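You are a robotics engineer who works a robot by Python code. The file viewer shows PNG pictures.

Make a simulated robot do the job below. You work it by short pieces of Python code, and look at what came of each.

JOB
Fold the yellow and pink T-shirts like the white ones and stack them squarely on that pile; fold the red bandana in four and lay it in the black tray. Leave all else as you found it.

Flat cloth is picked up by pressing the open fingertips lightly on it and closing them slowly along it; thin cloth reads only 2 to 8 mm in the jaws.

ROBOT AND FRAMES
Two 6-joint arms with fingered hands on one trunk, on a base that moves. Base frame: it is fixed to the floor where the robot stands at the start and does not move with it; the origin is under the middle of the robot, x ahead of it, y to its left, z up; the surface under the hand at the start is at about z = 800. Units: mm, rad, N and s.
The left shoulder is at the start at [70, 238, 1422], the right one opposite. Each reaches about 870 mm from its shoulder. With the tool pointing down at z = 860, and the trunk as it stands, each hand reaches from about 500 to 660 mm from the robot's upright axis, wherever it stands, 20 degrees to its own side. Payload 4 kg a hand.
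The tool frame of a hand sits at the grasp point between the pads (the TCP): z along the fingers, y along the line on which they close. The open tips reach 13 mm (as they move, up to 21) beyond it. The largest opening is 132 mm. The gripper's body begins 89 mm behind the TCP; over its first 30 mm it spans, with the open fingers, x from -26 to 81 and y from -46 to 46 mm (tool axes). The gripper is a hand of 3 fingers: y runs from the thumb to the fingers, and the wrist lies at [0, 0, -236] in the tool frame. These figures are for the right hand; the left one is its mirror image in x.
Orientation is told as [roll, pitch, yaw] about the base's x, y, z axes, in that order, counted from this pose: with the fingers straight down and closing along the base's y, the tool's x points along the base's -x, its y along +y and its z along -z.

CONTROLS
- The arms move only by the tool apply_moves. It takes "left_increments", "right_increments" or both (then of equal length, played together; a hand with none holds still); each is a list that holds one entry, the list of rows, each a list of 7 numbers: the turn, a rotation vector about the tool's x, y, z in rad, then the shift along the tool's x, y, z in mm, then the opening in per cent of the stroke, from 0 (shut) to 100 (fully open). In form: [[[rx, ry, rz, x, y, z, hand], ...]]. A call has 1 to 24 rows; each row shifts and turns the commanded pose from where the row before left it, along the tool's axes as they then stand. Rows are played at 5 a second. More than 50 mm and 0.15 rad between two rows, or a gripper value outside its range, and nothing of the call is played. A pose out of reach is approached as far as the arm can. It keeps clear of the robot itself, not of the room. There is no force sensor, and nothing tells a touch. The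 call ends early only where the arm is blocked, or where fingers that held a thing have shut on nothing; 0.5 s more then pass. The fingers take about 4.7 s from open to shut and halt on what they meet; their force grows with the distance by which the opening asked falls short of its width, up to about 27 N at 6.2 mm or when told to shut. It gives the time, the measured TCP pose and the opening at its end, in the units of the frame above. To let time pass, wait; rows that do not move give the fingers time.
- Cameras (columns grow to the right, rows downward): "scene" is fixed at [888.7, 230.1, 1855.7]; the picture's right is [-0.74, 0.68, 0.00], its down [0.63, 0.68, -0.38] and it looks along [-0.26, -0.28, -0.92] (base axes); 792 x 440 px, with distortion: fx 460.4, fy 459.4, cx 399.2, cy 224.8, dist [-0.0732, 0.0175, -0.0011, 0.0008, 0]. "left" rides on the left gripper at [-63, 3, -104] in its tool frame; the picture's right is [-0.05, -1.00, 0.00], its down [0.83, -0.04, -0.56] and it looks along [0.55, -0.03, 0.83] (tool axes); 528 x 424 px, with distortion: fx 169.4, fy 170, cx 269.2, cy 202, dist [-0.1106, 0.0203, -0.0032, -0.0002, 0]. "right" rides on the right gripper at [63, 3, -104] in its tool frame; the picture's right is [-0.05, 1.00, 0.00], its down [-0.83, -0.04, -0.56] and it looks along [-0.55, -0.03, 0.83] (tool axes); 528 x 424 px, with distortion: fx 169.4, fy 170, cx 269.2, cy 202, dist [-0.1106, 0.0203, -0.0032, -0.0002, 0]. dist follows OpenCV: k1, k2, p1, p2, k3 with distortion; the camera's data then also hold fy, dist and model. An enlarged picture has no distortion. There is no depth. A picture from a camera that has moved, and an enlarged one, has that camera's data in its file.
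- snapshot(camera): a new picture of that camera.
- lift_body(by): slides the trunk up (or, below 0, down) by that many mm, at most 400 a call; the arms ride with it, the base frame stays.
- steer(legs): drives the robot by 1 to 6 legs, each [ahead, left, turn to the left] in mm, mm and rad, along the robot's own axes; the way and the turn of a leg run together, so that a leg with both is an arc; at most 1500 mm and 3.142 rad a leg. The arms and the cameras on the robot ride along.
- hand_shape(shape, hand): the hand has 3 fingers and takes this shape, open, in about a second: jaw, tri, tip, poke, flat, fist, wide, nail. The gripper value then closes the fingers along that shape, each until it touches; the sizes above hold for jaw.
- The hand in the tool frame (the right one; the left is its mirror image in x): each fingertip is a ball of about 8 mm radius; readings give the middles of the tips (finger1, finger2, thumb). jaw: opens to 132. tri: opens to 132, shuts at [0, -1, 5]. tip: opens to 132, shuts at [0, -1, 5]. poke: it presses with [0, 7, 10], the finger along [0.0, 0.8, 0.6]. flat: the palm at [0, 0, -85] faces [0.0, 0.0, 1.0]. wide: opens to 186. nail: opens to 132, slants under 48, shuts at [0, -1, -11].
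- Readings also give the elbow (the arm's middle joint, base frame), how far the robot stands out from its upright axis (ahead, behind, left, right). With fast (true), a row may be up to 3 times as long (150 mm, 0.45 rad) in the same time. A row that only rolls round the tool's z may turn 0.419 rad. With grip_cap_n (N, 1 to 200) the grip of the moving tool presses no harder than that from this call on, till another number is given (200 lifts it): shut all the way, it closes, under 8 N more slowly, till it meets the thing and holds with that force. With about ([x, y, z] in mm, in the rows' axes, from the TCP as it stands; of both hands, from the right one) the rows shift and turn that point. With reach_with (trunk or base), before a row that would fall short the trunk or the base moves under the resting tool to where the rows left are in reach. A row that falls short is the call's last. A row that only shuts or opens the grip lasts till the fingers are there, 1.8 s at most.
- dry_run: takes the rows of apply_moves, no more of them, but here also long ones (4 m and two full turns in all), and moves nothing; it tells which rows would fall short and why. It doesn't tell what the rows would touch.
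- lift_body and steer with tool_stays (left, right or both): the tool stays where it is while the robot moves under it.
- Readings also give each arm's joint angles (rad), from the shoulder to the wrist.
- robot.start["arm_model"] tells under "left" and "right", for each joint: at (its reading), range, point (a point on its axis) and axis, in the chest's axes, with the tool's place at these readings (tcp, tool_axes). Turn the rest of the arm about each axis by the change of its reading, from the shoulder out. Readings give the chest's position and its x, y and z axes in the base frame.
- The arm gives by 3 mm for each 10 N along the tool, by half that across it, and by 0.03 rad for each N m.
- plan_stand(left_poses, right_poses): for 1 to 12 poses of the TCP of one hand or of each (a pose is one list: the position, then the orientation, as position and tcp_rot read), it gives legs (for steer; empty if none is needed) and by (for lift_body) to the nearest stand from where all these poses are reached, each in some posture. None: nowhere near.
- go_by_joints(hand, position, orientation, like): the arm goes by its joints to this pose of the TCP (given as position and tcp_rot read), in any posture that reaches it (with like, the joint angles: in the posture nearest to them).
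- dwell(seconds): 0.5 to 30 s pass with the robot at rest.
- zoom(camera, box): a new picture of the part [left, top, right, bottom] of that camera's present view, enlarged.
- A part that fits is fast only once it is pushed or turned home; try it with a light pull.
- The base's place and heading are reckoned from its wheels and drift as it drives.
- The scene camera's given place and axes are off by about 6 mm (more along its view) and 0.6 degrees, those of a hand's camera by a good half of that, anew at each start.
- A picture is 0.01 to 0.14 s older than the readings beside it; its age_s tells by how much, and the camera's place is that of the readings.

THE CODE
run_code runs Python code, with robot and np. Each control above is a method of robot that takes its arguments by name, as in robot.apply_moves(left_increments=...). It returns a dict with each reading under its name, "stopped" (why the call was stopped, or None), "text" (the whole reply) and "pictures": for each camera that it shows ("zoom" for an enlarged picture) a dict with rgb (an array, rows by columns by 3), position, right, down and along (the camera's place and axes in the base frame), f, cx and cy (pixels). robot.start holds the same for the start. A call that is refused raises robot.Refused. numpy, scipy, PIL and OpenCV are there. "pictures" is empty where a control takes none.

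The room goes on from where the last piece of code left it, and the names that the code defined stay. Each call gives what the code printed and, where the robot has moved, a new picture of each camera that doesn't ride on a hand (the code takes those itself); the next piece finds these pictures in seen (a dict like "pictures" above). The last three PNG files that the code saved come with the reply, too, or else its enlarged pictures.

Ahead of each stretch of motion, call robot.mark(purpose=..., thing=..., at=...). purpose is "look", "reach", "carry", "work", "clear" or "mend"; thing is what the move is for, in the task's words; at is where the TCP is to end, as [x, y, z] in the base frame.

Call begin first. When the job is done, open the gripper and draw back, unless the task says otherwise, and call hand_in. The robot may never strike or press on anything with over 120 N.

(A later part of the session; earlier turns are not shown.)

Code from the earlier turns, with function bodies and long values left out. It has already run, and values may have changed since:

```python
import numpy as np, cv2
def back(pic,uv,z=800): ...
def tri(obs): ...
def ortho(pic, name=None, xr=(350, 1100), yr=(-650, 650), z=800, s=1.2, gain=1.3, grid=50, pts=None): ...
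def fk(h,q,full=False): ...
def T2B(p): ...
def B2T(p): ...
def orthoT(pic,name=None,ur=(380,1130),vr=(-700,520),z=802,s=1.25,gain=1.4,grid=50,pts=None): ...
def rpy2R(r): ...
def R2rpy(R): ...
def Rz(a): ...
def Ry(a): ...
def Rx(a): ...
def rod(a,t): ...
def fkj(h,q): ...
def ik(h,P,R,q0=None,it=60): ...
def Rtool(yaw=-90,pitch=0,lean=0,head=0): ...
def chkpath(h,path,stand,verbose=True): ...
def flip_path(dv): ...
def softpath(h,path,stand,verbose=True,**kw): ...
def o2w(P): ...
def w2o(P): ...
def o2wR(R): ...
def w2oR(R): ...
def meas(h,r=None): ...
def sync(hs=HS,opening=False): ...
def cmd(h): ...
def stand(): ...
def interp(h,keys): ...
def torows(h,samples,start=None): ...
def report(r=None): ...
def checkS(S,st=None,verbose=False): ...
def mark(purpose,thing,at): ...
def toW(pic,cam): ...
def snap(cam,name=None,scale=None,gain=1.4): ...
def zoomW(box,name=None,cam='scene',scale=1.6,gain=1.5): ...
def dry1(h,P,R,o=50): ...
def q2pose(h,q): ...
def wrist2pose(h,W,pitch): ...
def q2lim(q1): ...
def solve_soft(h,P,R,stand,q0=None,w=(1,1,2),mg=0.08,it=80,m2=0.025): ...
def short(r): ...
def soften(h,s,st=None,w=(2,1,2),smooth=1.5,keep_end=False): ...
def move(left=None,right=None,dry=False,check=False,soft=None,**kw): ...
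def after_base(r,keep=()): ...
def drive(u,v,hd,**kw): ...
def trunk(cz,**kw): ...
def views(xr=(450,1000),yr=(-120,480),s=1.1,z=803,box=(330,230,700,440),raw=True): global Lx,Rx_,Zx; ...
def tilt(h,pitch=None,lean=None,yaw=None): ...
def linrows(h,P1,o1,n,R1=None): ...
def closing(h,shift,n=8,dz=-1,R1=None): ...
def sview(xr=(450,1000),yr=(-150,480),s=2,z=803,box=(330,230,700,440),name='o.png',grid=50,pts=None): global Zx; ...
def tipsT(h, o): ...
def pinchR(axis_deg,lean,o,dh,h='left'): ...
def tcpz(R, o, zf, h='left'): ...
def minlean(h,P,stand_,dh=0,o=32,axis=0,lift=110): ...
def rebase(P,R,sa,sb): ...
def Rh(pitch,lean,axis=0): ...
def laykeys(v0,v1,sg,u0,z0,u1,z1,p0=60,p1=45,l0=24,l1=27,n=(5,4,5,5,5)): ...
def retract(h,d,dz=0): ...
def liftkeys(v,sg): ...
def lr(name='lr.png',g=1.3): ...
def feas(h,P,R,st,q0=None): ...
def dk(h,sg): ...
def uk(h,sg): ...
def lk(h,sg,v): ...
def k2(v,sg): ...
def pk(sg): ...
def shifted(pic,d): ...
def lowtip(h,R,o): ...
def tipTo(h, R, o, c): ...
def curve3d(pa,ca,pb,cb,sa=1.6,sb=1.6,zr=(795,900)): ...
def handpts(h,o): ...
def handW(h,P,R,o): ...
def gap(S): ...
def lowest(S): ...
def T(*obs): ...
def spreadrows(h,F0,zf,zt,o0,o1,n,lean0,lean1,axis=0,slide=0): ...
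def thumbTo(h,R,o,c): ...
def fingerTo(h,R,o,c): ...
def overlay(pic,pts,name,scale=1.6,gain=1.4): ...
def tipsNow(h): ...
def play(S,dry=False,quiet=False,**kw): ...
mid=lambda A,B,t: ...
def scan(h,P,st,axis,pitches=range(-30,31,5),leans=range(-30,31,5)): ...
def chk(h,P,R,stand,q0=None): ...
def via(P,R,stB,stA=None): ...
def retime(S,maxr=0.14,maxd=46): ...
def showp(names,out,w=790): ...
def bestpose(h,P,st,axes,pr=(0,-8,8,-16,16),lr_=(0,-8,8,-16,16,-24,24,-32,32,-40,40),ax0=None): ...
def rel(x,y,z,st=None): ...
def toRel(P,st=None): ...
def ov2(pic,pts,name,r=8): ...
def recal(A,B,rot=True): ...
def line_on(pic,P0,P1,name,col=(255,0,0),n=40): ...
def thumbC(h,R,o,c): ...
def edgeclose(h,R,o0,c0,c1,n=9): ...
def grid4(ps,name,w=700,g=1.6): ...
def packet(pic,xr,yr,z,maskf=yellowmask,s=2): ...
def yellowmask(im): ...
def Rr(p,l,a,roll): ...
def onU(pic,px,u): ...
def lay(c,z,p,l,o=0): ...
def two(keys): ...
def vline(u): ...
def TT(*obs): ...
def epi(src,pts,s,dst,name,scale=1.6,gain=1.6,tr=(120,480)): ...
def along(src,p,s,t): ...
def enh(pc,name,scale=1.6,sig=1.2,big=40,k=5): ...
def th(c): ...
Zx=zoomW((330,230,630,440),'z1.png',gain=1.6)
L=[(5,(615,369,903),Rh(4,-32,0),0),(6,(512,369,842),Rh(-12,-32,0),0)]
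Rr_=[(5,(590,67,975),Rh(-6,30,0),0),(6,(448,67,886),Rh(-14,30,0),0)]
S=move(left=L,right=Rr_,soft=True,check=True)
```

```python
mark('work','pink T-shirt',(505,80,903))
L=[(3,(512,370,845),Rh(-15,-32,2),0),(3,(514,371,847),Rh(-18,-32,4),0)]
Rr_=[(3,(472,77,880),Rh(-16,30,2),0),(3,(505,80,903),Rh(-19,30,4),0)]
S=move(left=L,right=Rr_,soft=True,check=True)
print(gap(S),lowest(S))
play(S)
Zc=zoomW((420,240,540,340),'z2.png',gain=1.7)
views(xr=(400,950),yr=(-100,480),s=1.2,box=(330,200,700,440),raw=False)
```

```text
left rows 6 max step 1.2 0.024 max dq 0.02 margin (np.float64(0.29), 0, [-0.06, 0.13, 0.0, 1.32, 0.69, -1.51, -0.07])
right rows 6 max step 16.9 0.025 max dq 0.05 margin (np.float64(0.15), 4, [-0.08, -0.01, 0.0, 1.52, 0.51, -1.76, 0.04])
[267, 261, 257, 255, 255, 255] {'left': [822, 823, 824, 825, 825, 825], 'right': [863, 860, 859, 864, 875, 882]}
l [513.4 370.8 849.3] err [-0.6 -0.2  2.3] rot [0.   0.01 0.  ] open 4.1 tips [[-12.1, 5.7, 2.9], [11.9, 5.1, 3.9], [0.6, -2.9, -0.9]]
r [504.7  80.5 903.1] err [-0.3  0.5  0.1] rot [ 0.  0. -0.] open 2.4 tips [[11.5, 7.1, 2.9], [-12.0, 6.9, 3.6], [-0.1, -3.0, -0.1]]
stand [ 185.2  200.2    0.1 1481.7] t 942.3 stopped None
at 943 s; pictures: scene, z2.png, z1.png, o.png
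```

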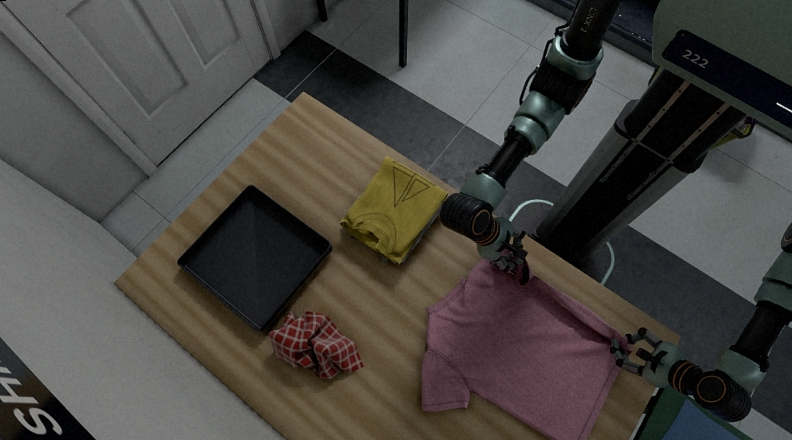

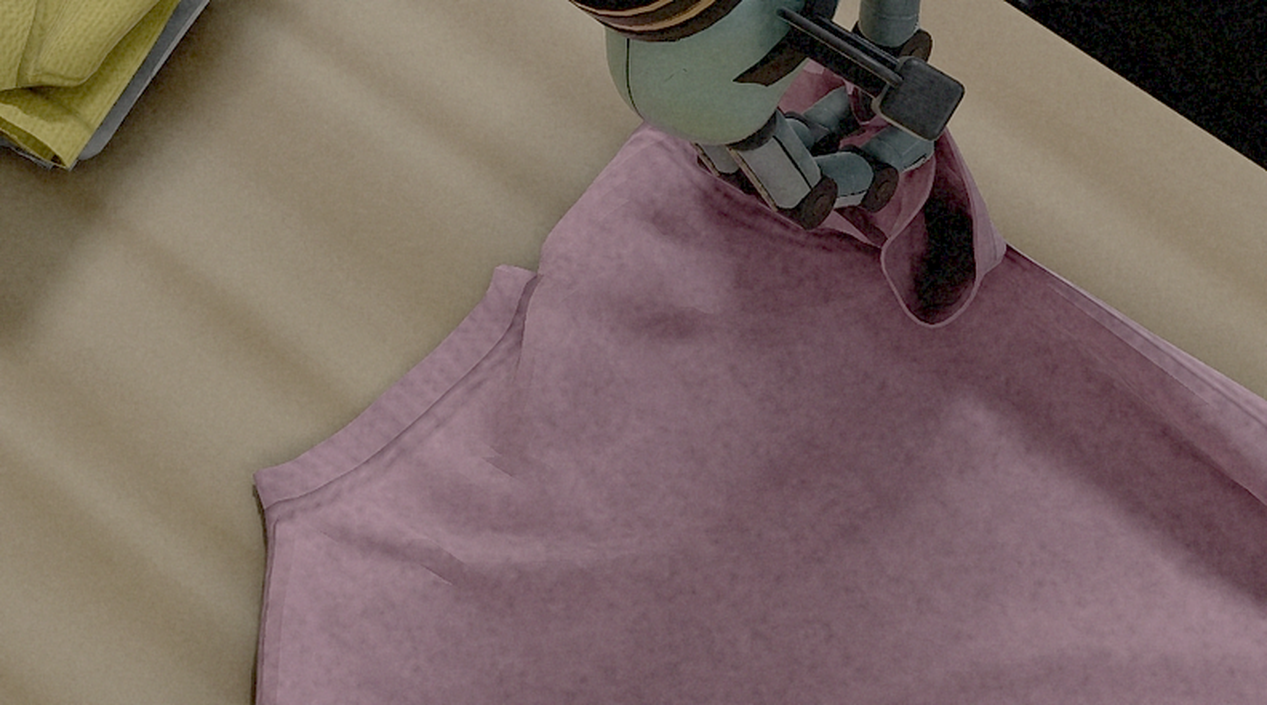

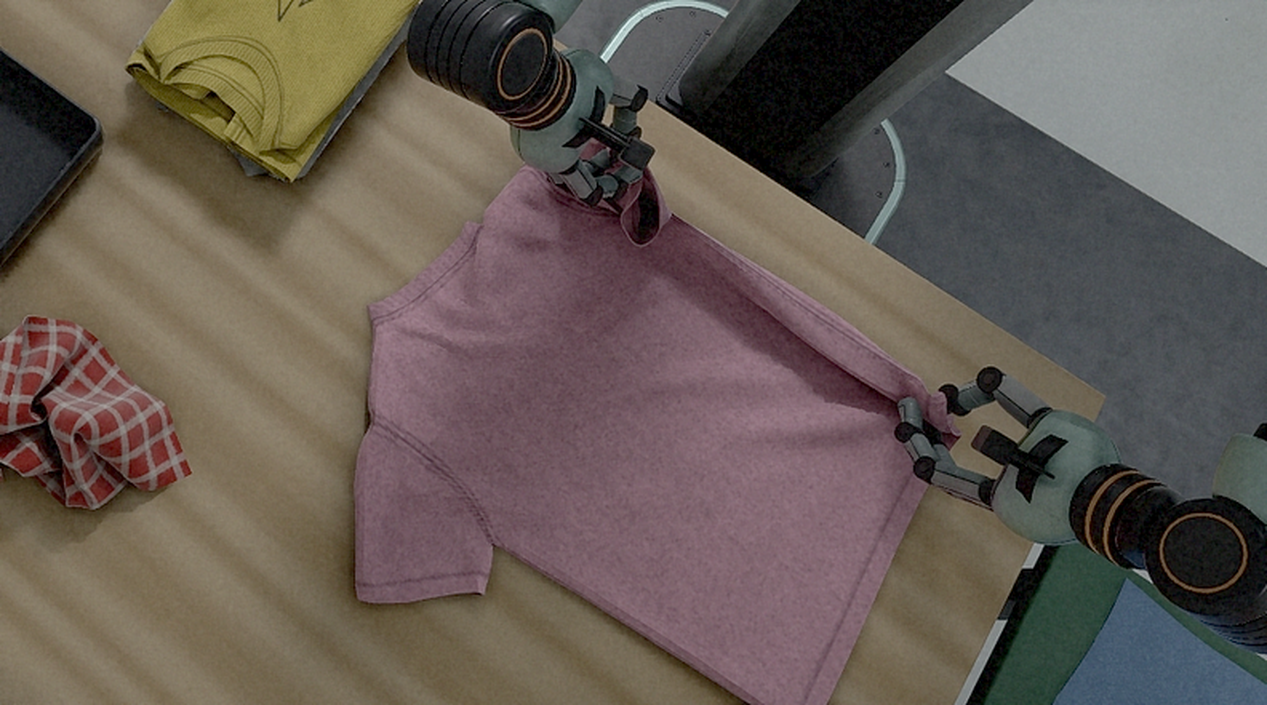

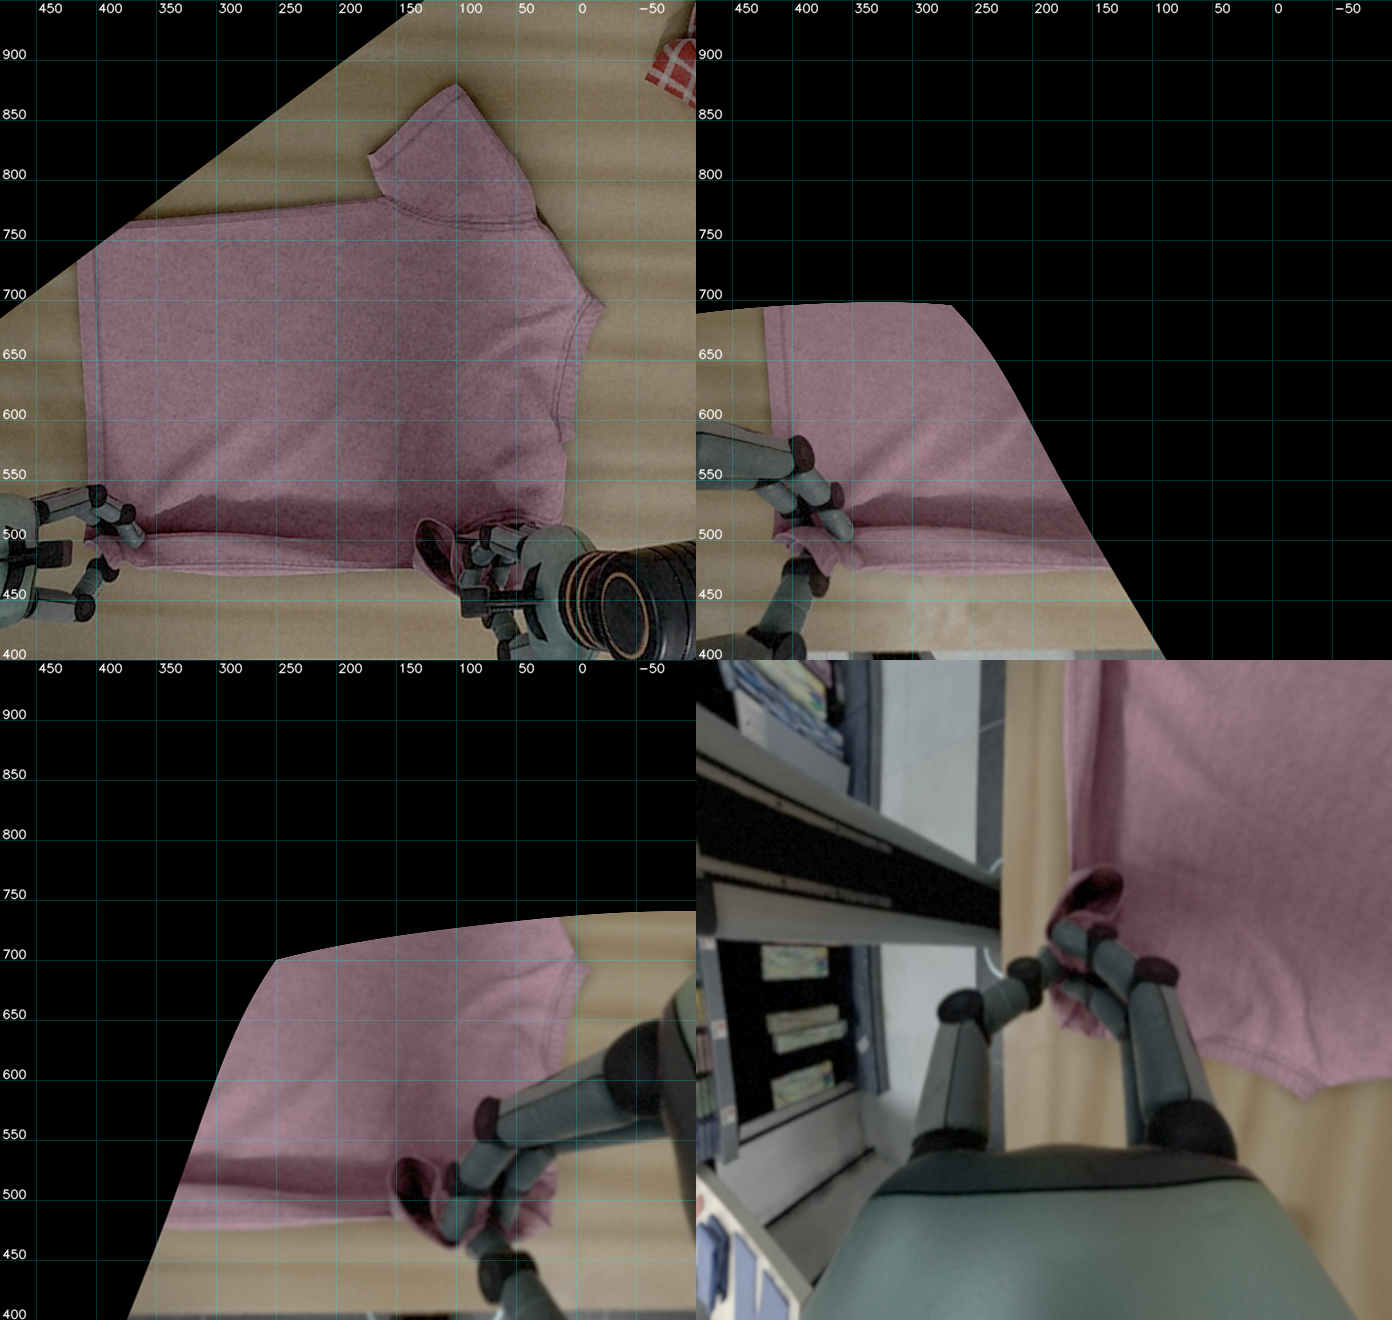

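```python
mark('mend','pink T-shirt',(622,74,1028))
L=[(4,(555,372,900),Rh(-8,-32,4),0),(4,(598,373,946),Rh(0,-32,5),0)]
Rr_=[(4,(563,77,968),Rh(-12,30,5),0),(4,(622,74,1028),Rh(-6,30,8),0)]
S=move(left=L,right=Rr_,soft=True,check=True)
print(gap(S),lowest(S))
play(S)
Zc=zoomW((400,230,540,350),'z2.png',gain=1.7)
Lx=snap('left');Rx_=snap('right');lr()
```

```text
left rows 8 max step 19.9 0.052 max dq 0.07 margin (np.float64(0.3), 0, [-0.03, 0.14, 0.0, 1.32, 0.72, -1.56, 0.03])
right rows 8 max step 25.9 0.042 max dq 0.04 margin (np.float64(0.09), 6, [0.15, 0.04, 0.0, 1.65, 0.65, -1.91, 0.1])
[256, 258, 260, 261, 262, 263, 264, 264] {'left': [835, 849, 865, 880, 894, 908, 920, 927], 'right': [893, 910, 930, 948, 965, 984, 999, 1008]}
l [597.5 372.5 947.2] err [-0.5 -0.5  1.2] rot [ 0.  0. -0.] open 3.5 tips [[-12.1, 5.7, 2.9], [11.9, 5.1, 3.9], [0.6, -2.9, -0.9]]
r [ 621.5   74.  1028.3] err [-0.5 -0.   0.3] rot [0.01 0.   0.  ] open 2.4 tips [[11.5, 7.1, 2.9], [-12.0, 6.9, 3.6], [-0.1, -3.0, -0.1]]
stand [ 185.2  200.2    0.1 1481.7] t 945.1 stopped None
at 946 s; pictures: scene, z2.png, lr.png
```

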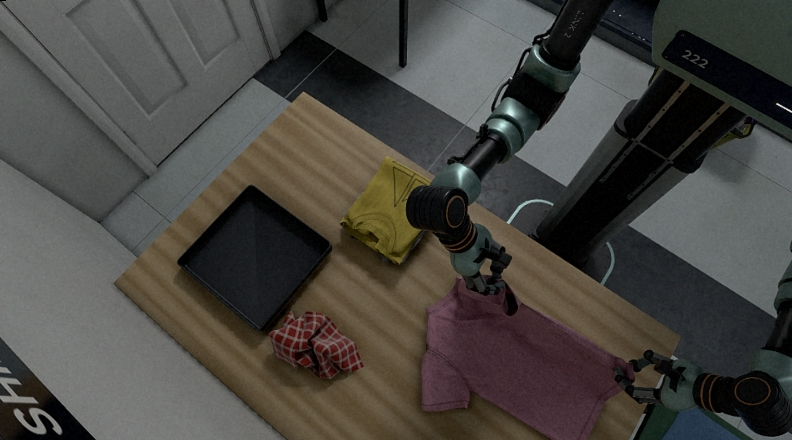

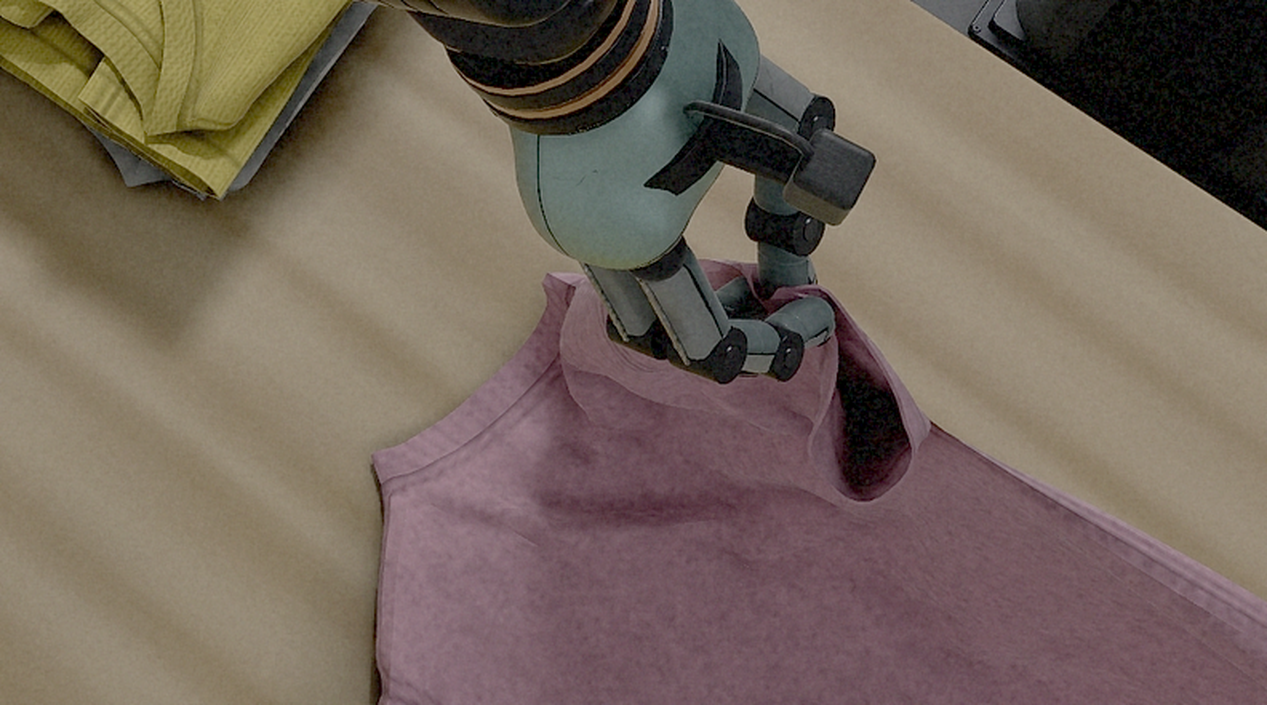

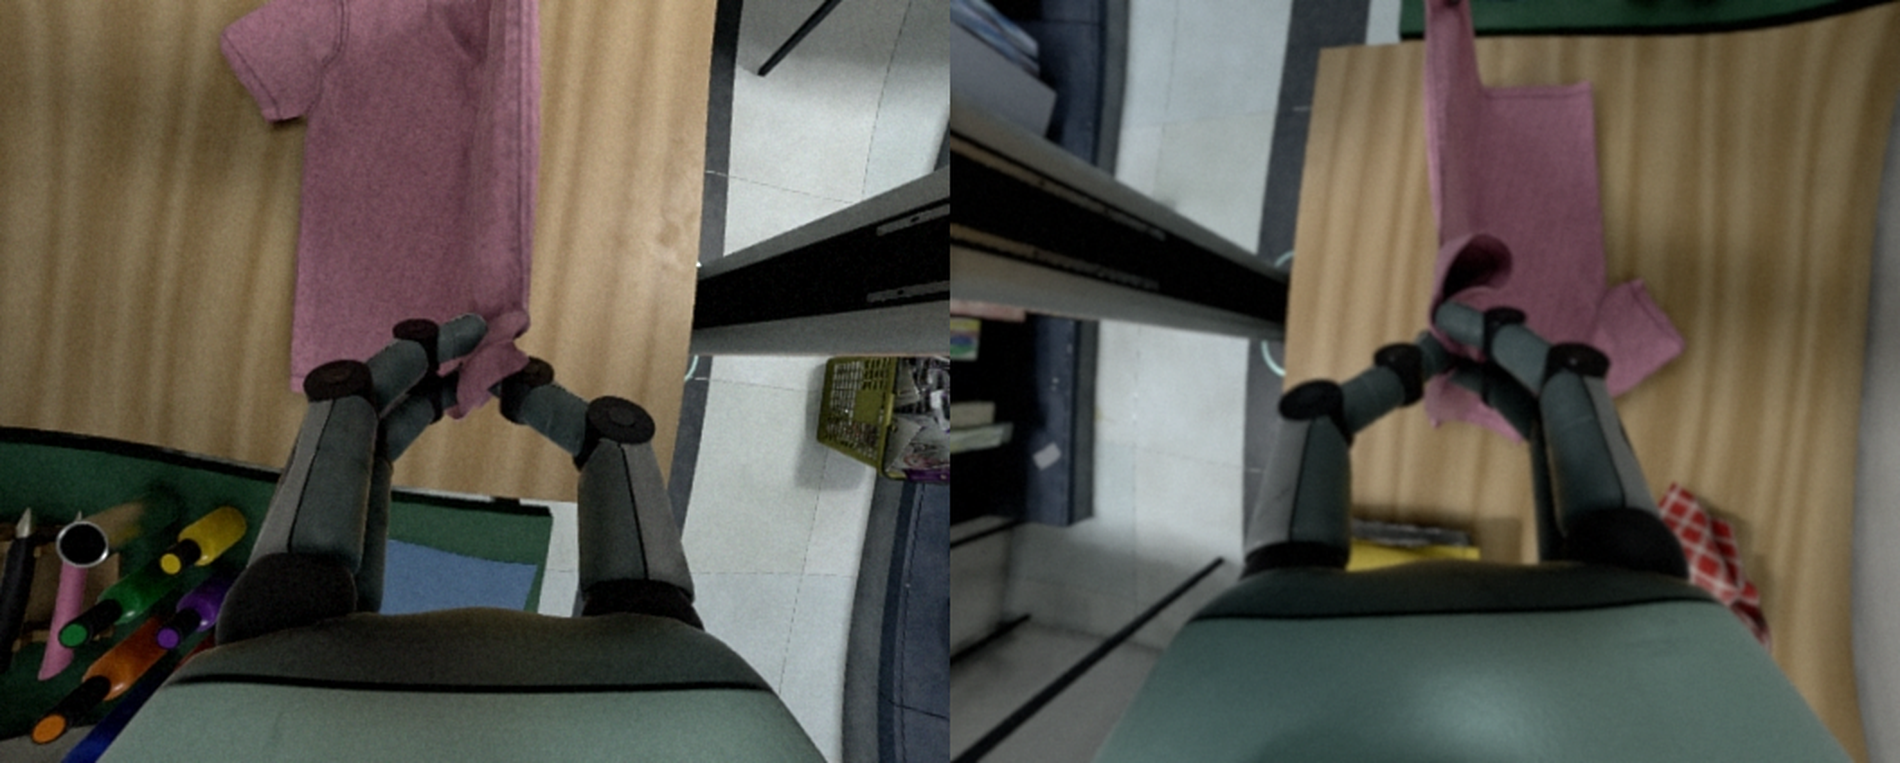

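```python
TT((Zc,(548,273),1.6),(Rx_,(1437-950,428),1.8))
print(back(Zc,np.array([[372,457]])/1.6,803), back(Zc,np.array([[548,273]])/1.6,803))
ZR=zoomW((230,170,370,280),'z1.png',cam='right',gain=1.7)
o=ortho(Zc,'o.png',xr=(520,760),yr=(-80,200),z=803,s=4,gain=1.6)
```

```text
[605.  -3. 834.] [[4.1, 9.8], [-2.1, 2.9]]
[[696.33 -24.02 803.  ]] [[591.56 -10.56 803.  ]]
at 946 s; pictures: z1.png, o.png
```

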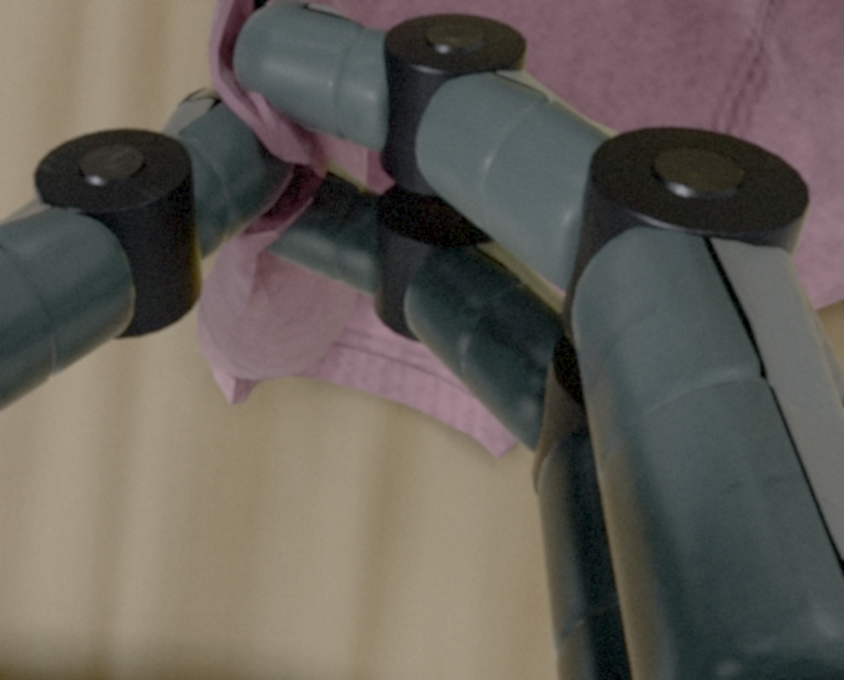

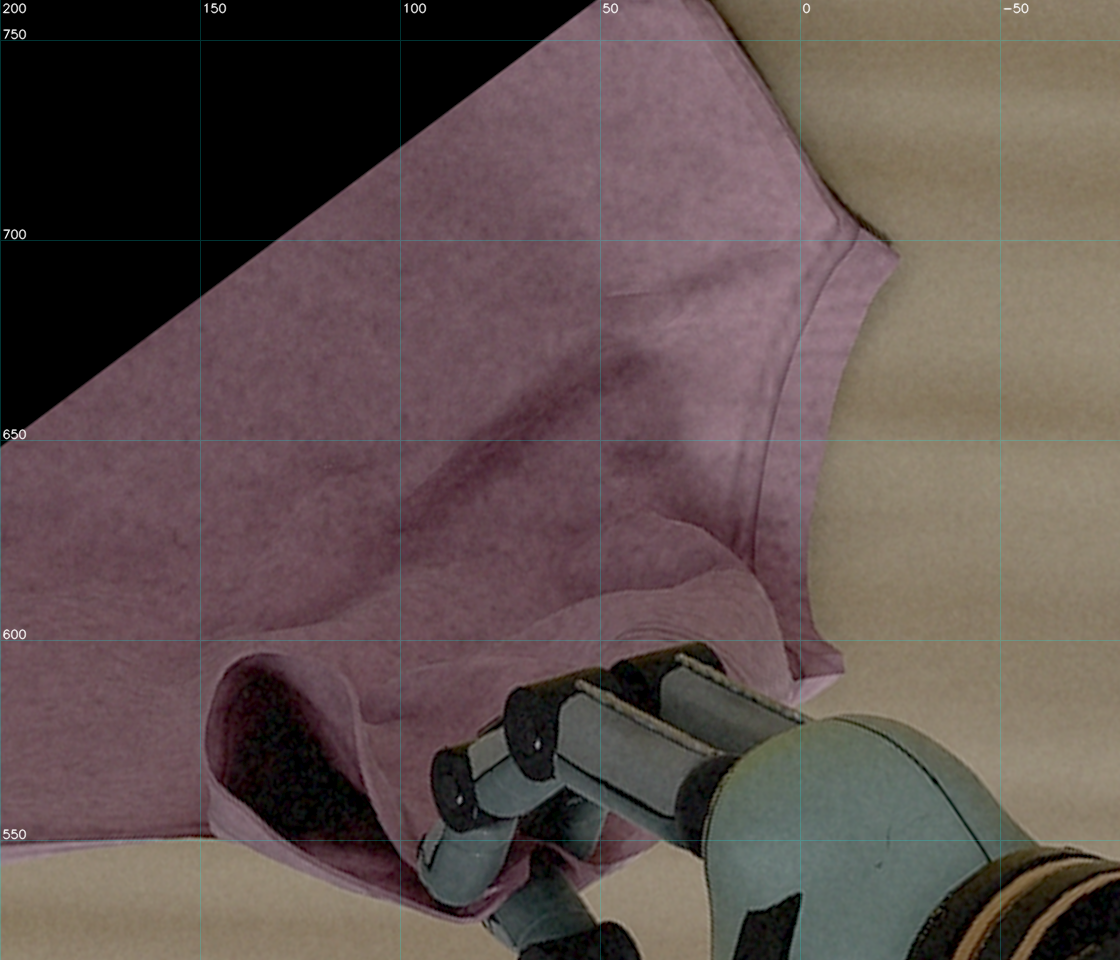

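```python
mark('work','pink T-shirt',(522,47,922))
L=[(3,(586,373,933),Rh(-3,-32,5),0),(3,(550,371,893),Rh(-10,-32,5),0),(3,(516,370,853),Rh(-18,-32,5),0)]
Rr_=[(3,(608,55,1014),Rh(-8,30,7),0),(3,(565,49,970),Rh(-13,30,6),0),(3,(522,47,922),Rh(-19,30,5),0)]
S=move(left=L,right=Rr_,soft=True,check=True)
print(gap(S),lowest(S))
play(S)
Zc=zoomW((400,230,540,350),'z2.png',gain=1.7)
views(xr=(400,950),yr=(-100,480),s=1.2,box=(330,200,700,440),raw=False)
```

```text
left rows 9 max step 20.3 0.054 max dq 0.07 margin (np.float64(0.3), 8, [-0.03, 0.14, 0.0, 1.3, 0.72, -1.56, 0.05])
right rows 9 max step 24.9 0.043 max dq 0.04 margin (np.float64(0.09), 3, [0.13, 0.09, 0.0, 1.64, 0.66, -1.92, 0.1])
[269, 277, 283, 285, 287, 288, 289, 289, 289] {'left': [925, 920, 914, 903, 888, 873, 857, 841, 831], 'right': [1005, 1000, 994, 983, 966, 949, 931, 912, 901]}
l [514.9 369.4 854.4] err [-1.1 -0.6  1.4] rot [-0.    0.01 -0.  ] open 3.2 tips [[-12.1, 5.7, 2.9], [11.9, 5.1, 3.9], [0.6, -2.9, -0.9]]
r [521.9  47.1 921.2] err [-0.1  0.1 -0.8] rot [0. 0. 0.] open 2.4 tips [[11.5, 7.1, 2.9], [-12.0, 6.9, 3.6], [-0.1, -3.0, -0.1]]
stand [ 185.2  200.2    0.1 1481.7] t 948.1 stopped None
at 948 s; pictures: scene, z2.png, z1.png, o.png
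```

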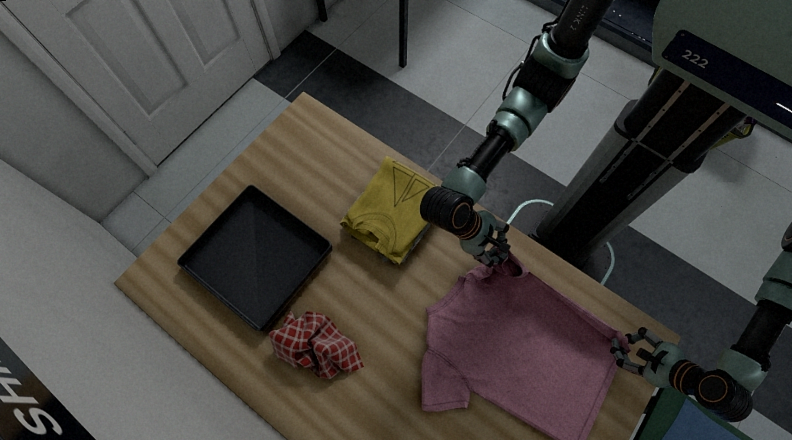

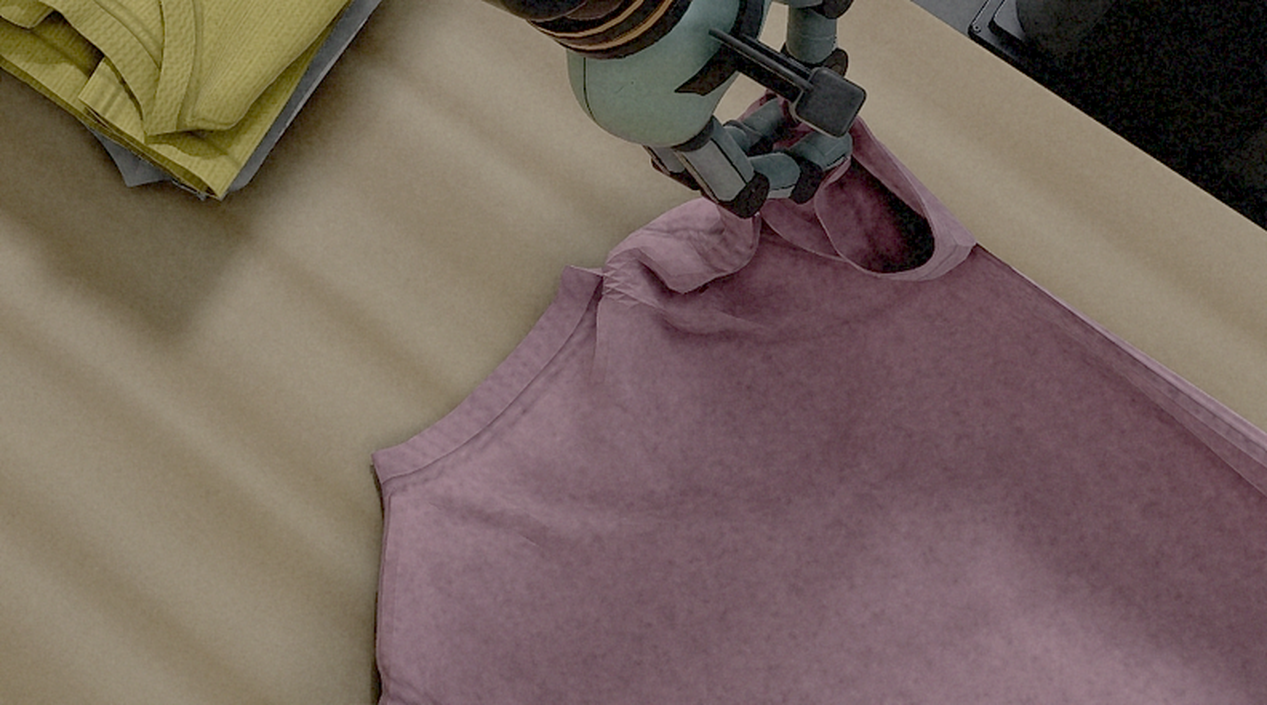

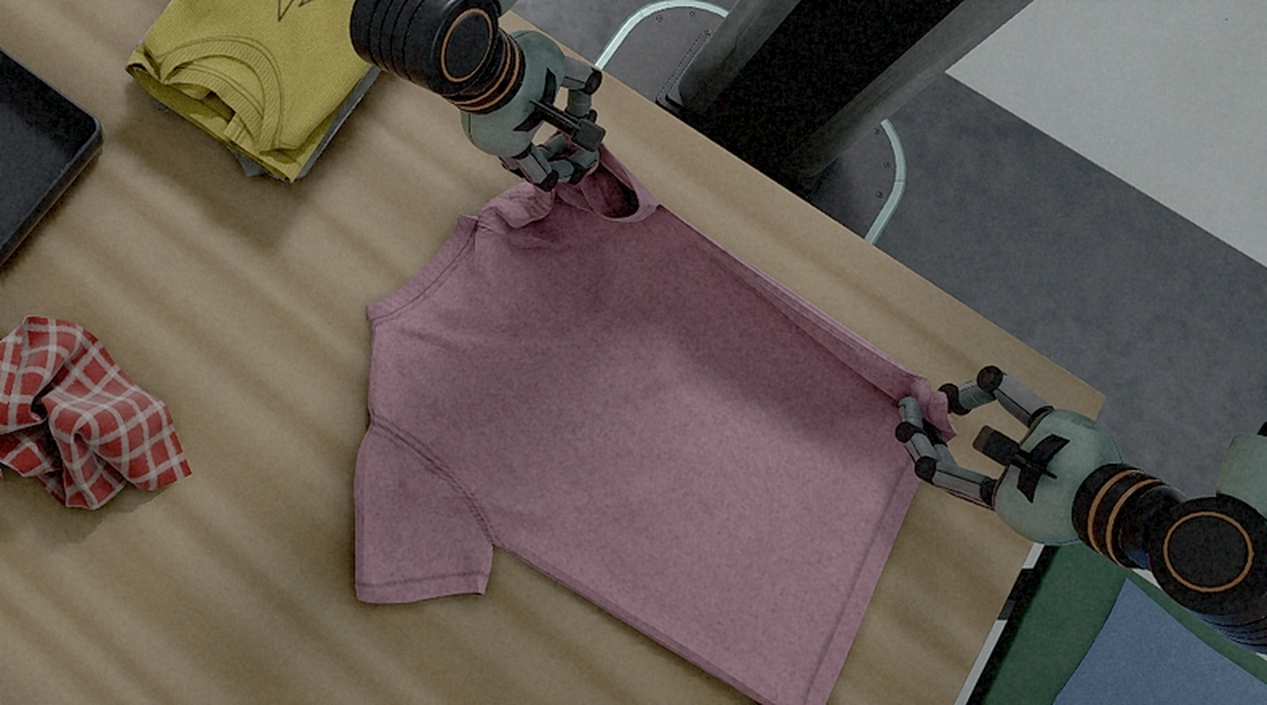

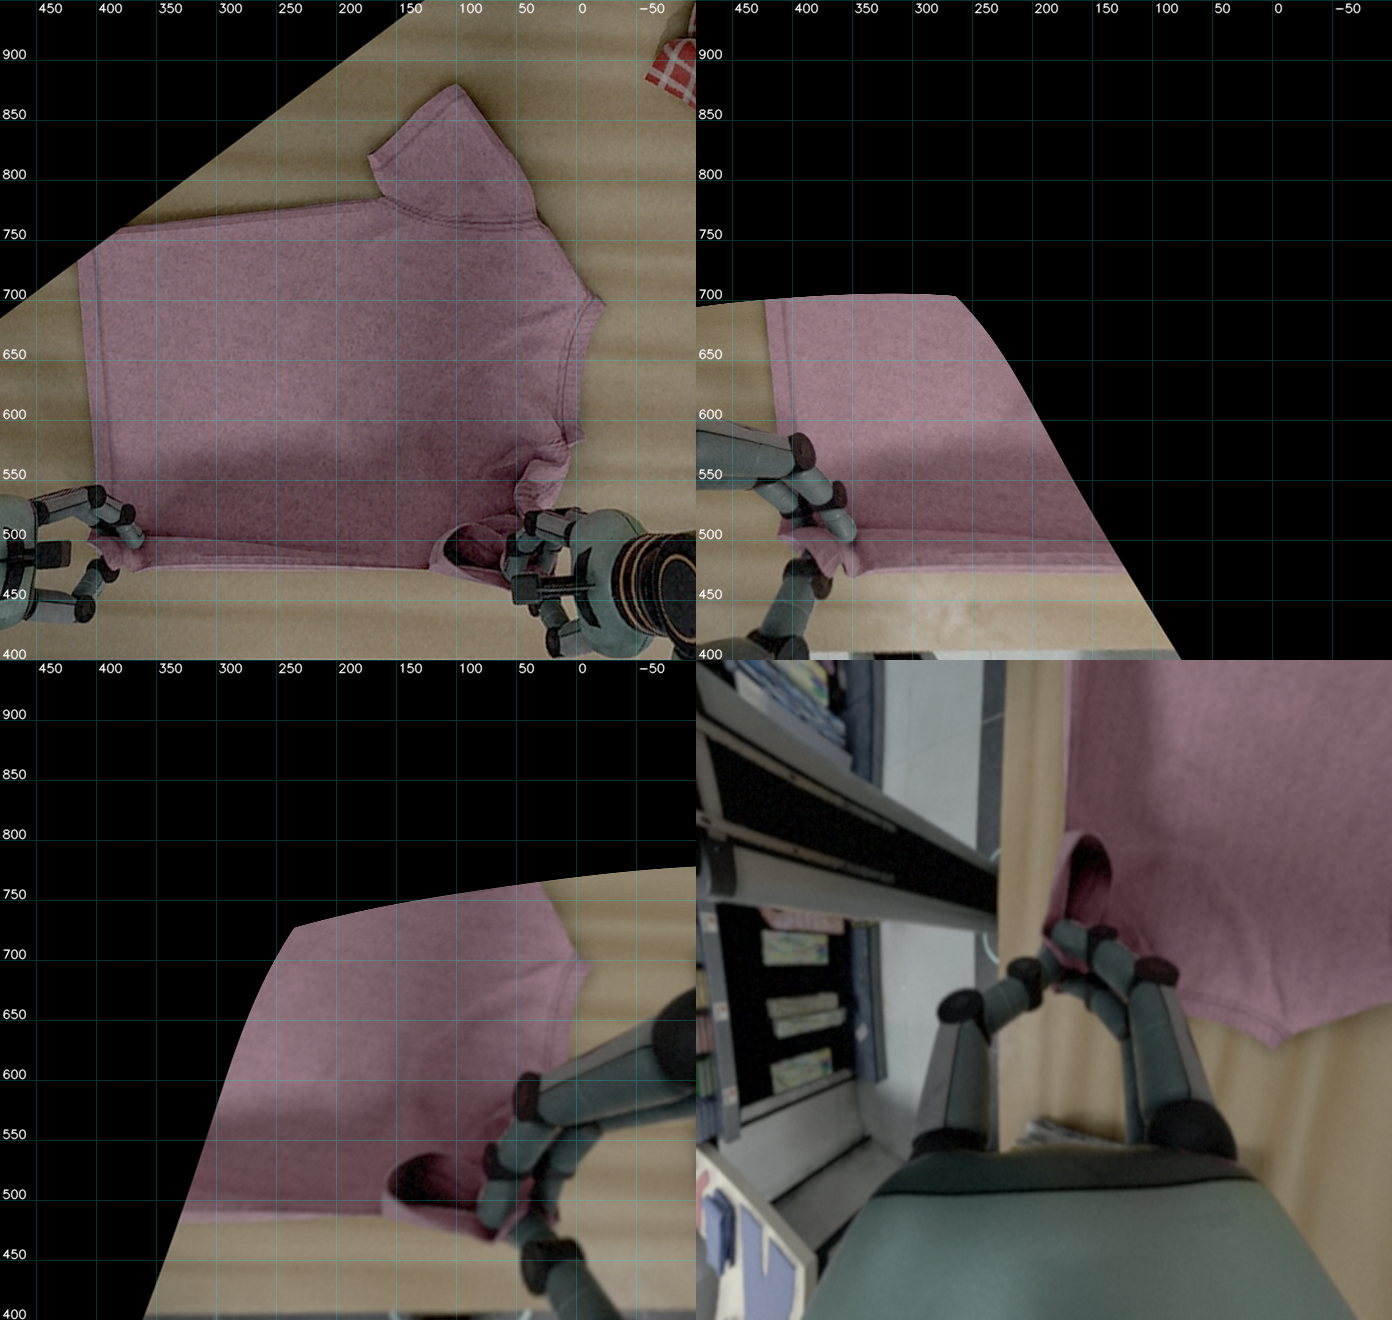

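```python
mark('work','pink T-shirt',(540,74,952))
L=[(2,(514,371,858),Rh(-19,-32,5),0),(3,(515,371,862),Rh(-20,-32,5),0)]
Rr_=[(2,(522,66,938),Rh(-20,30,5),0),(3,(538,75,953),Rh(-20,30,5),0)]
S=move(left=L,right=Rr_,soft=True,check=True)
print(gap(S),lowest(S))
play(S)
Zc=zoomW((400,230,540,350),'z2.png',gain=1.7)
views(xr=(400,950),yr=(-100,480),s=1.2,box=(330,200,700,440),raw=False)
```

```text
left rows 5 max step 2.9 0.01 max dq 0.01 margin (np.float64(0.3), 0, [-0.03, 0.14, 0.0, 1.31, 0.72, -1.57, 0.05])
right rows 5 max step 13.1 0.018 max dq 0.03 margin (np.float64(0.09), 3, [0.02, 0.03, 0.0, 1.56, 0.6, -1.91, 0.13])
[282, 273, 268, 264, 262] {'left': [834, 836, 838, 839, 840], 'right': [908, 916, 923, 928, 931]}
l [514.4 370.4 863.3] err [-0.6 -0.6  1.3] rot [ 0.  0. -0.] open 3.2 tips [[-12.1, 5.7, 2.9], [11.9, 5.1, 3.9], [0.6, -2.9, -0.9]]
r [538.3  75.  953.2] err [0.3 0.  0.2] rot [ 0. -0.  0.] open 2.4 tips [[11.5, 7.1, 2.9], [-12.0, 6.9, 3.6], [-0.1, -3.0, -0.1]]
stand [ 185.2  200.2    0.1 1481.7] t 949.6 stopped None
at 950 s; pictures: scene, z2.png, z1.png, o.png
```

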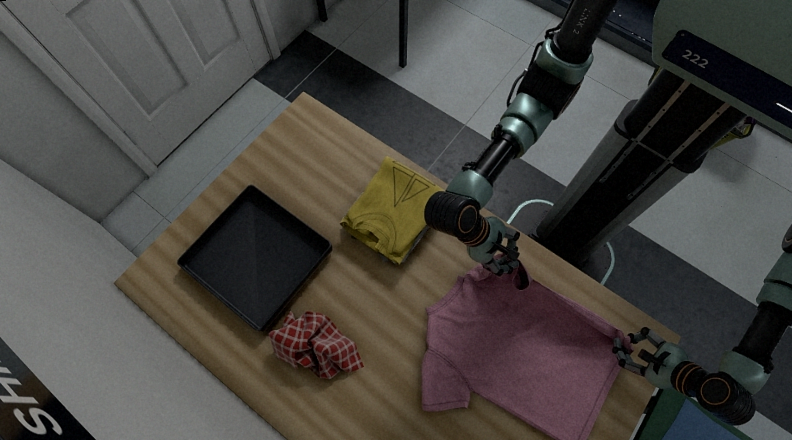

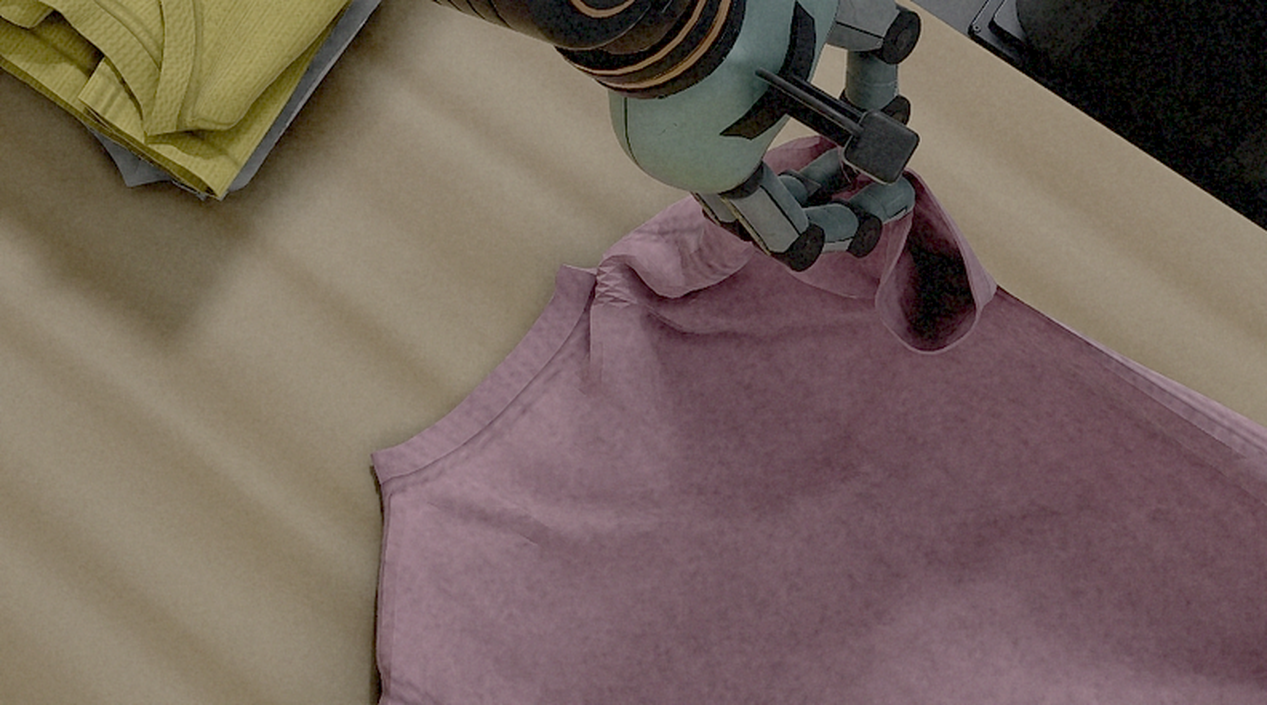

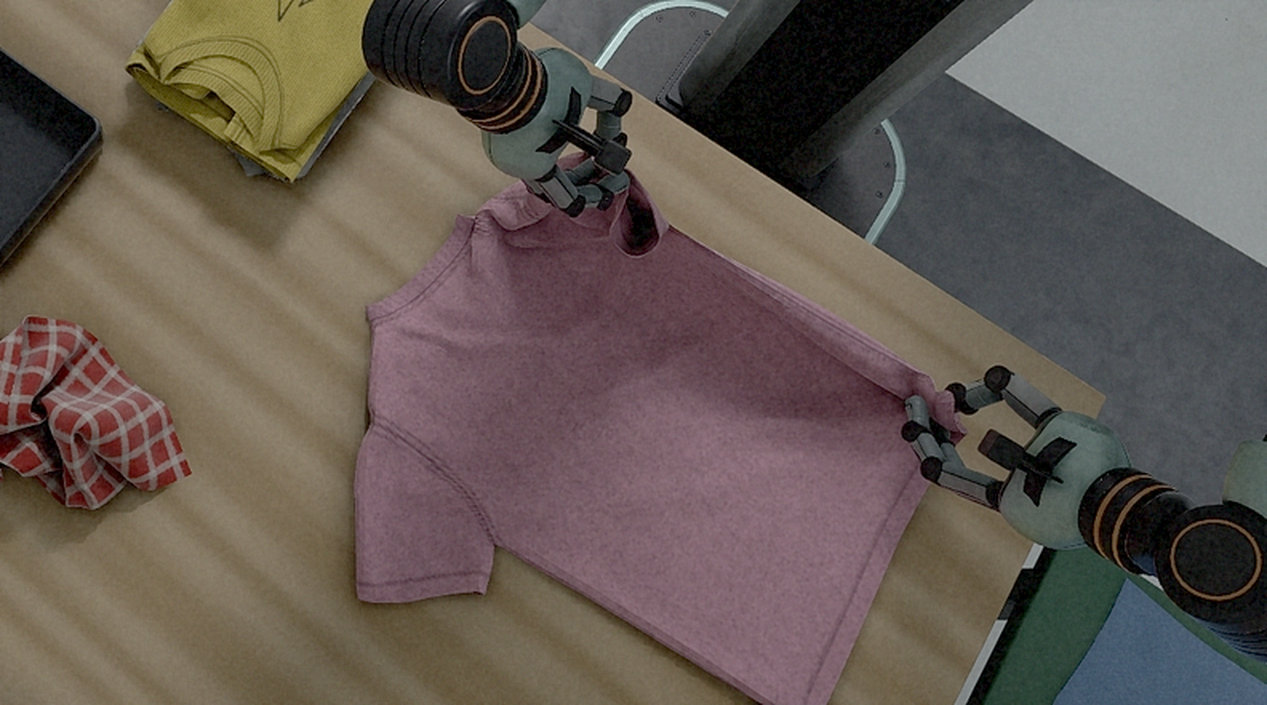

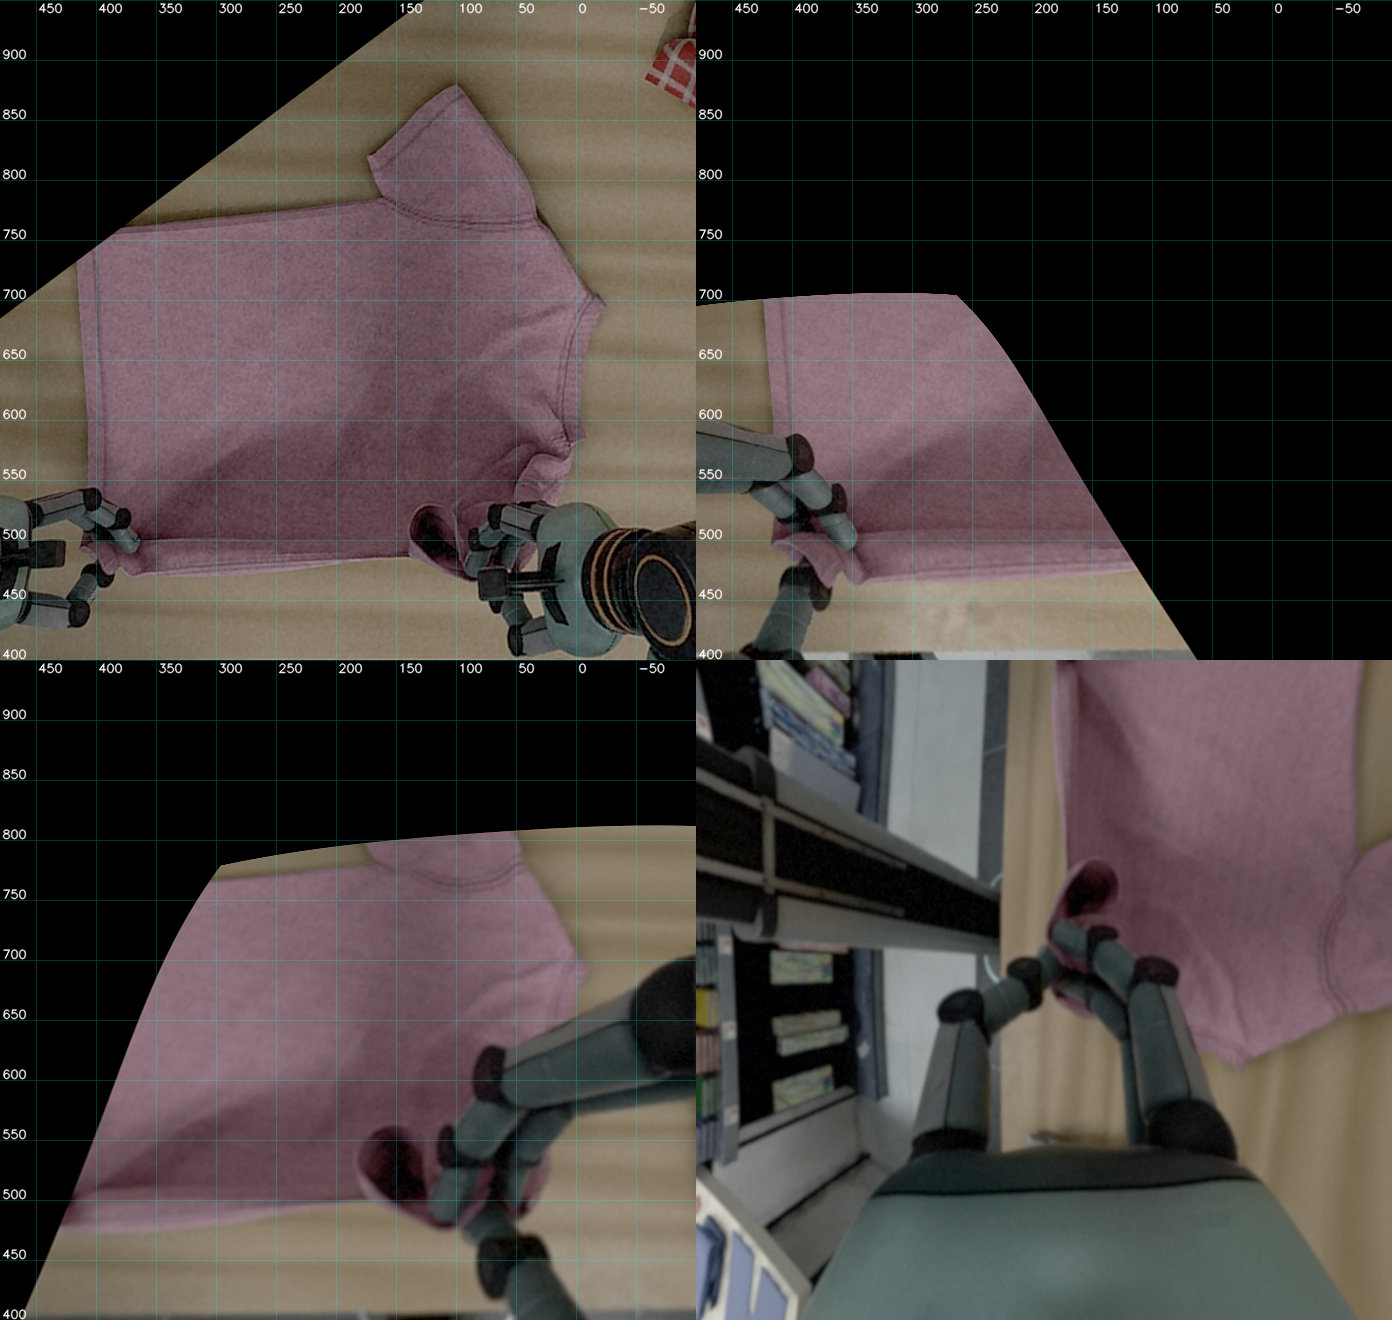

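```python
mark('work','pink T-shirt',(556,104,950))
L=[(4,(522,372,861),Rh(-21,-32,5),0)]
Rr_=[(4,(552,104,951),Rh(-21,30,2),0)]
S=move(left=L,right=Rr_,soft=True,check=True)
print(gap(S),lowest(S))
play(S)
Zc=zoomW((400,230,540,350),'z2.png',gain=1.7)
views(xr=(400,950),yr=(-100,480),s=1.2,box=(330,200,700,440),raw=False)
```

```text
left rows 4 max step 2.2 0.005 max dq 0.01 margin (np.float64(0.31), 3, [0.02, 0.15, 0.0, 1.26, 0.72, -1.62, 0.07])
right rows 4 max step 10.1 0.018 max dq 0.04 margin (np.float64(0.1), 3, [0.08, -0.06, 0.0, 1.5, 0.5, -1.91, 0.18])
[257, 248, 240, 235] {'left': [840, 840, 839, 839], 'right': [931, 930, 930, 929]}
l [521.9 372.1 862.6] err [-0.1  0.1  1.6] rot [-0.  0. -0.] open 3.2 tips [[-12.1, 5.7, 2.9], [11.9, 5.1, 3.9], [0.6, -2.9, -0.9]]
r [552.1 104.3 951.3] err [0.1 0.3 0.3] rot [0. 0. 0.] open 2.2 tips [[11.5, 7.1, 2.9], [-12.0, 6.9, 3.6], [-0.1, -3.0, -0.1]]
stand [ 185.2  200.2    0.1 1481.7] t 951.3 stopped None
at 952 s; pictures: scene, z2.png, z1.png, o.png
```

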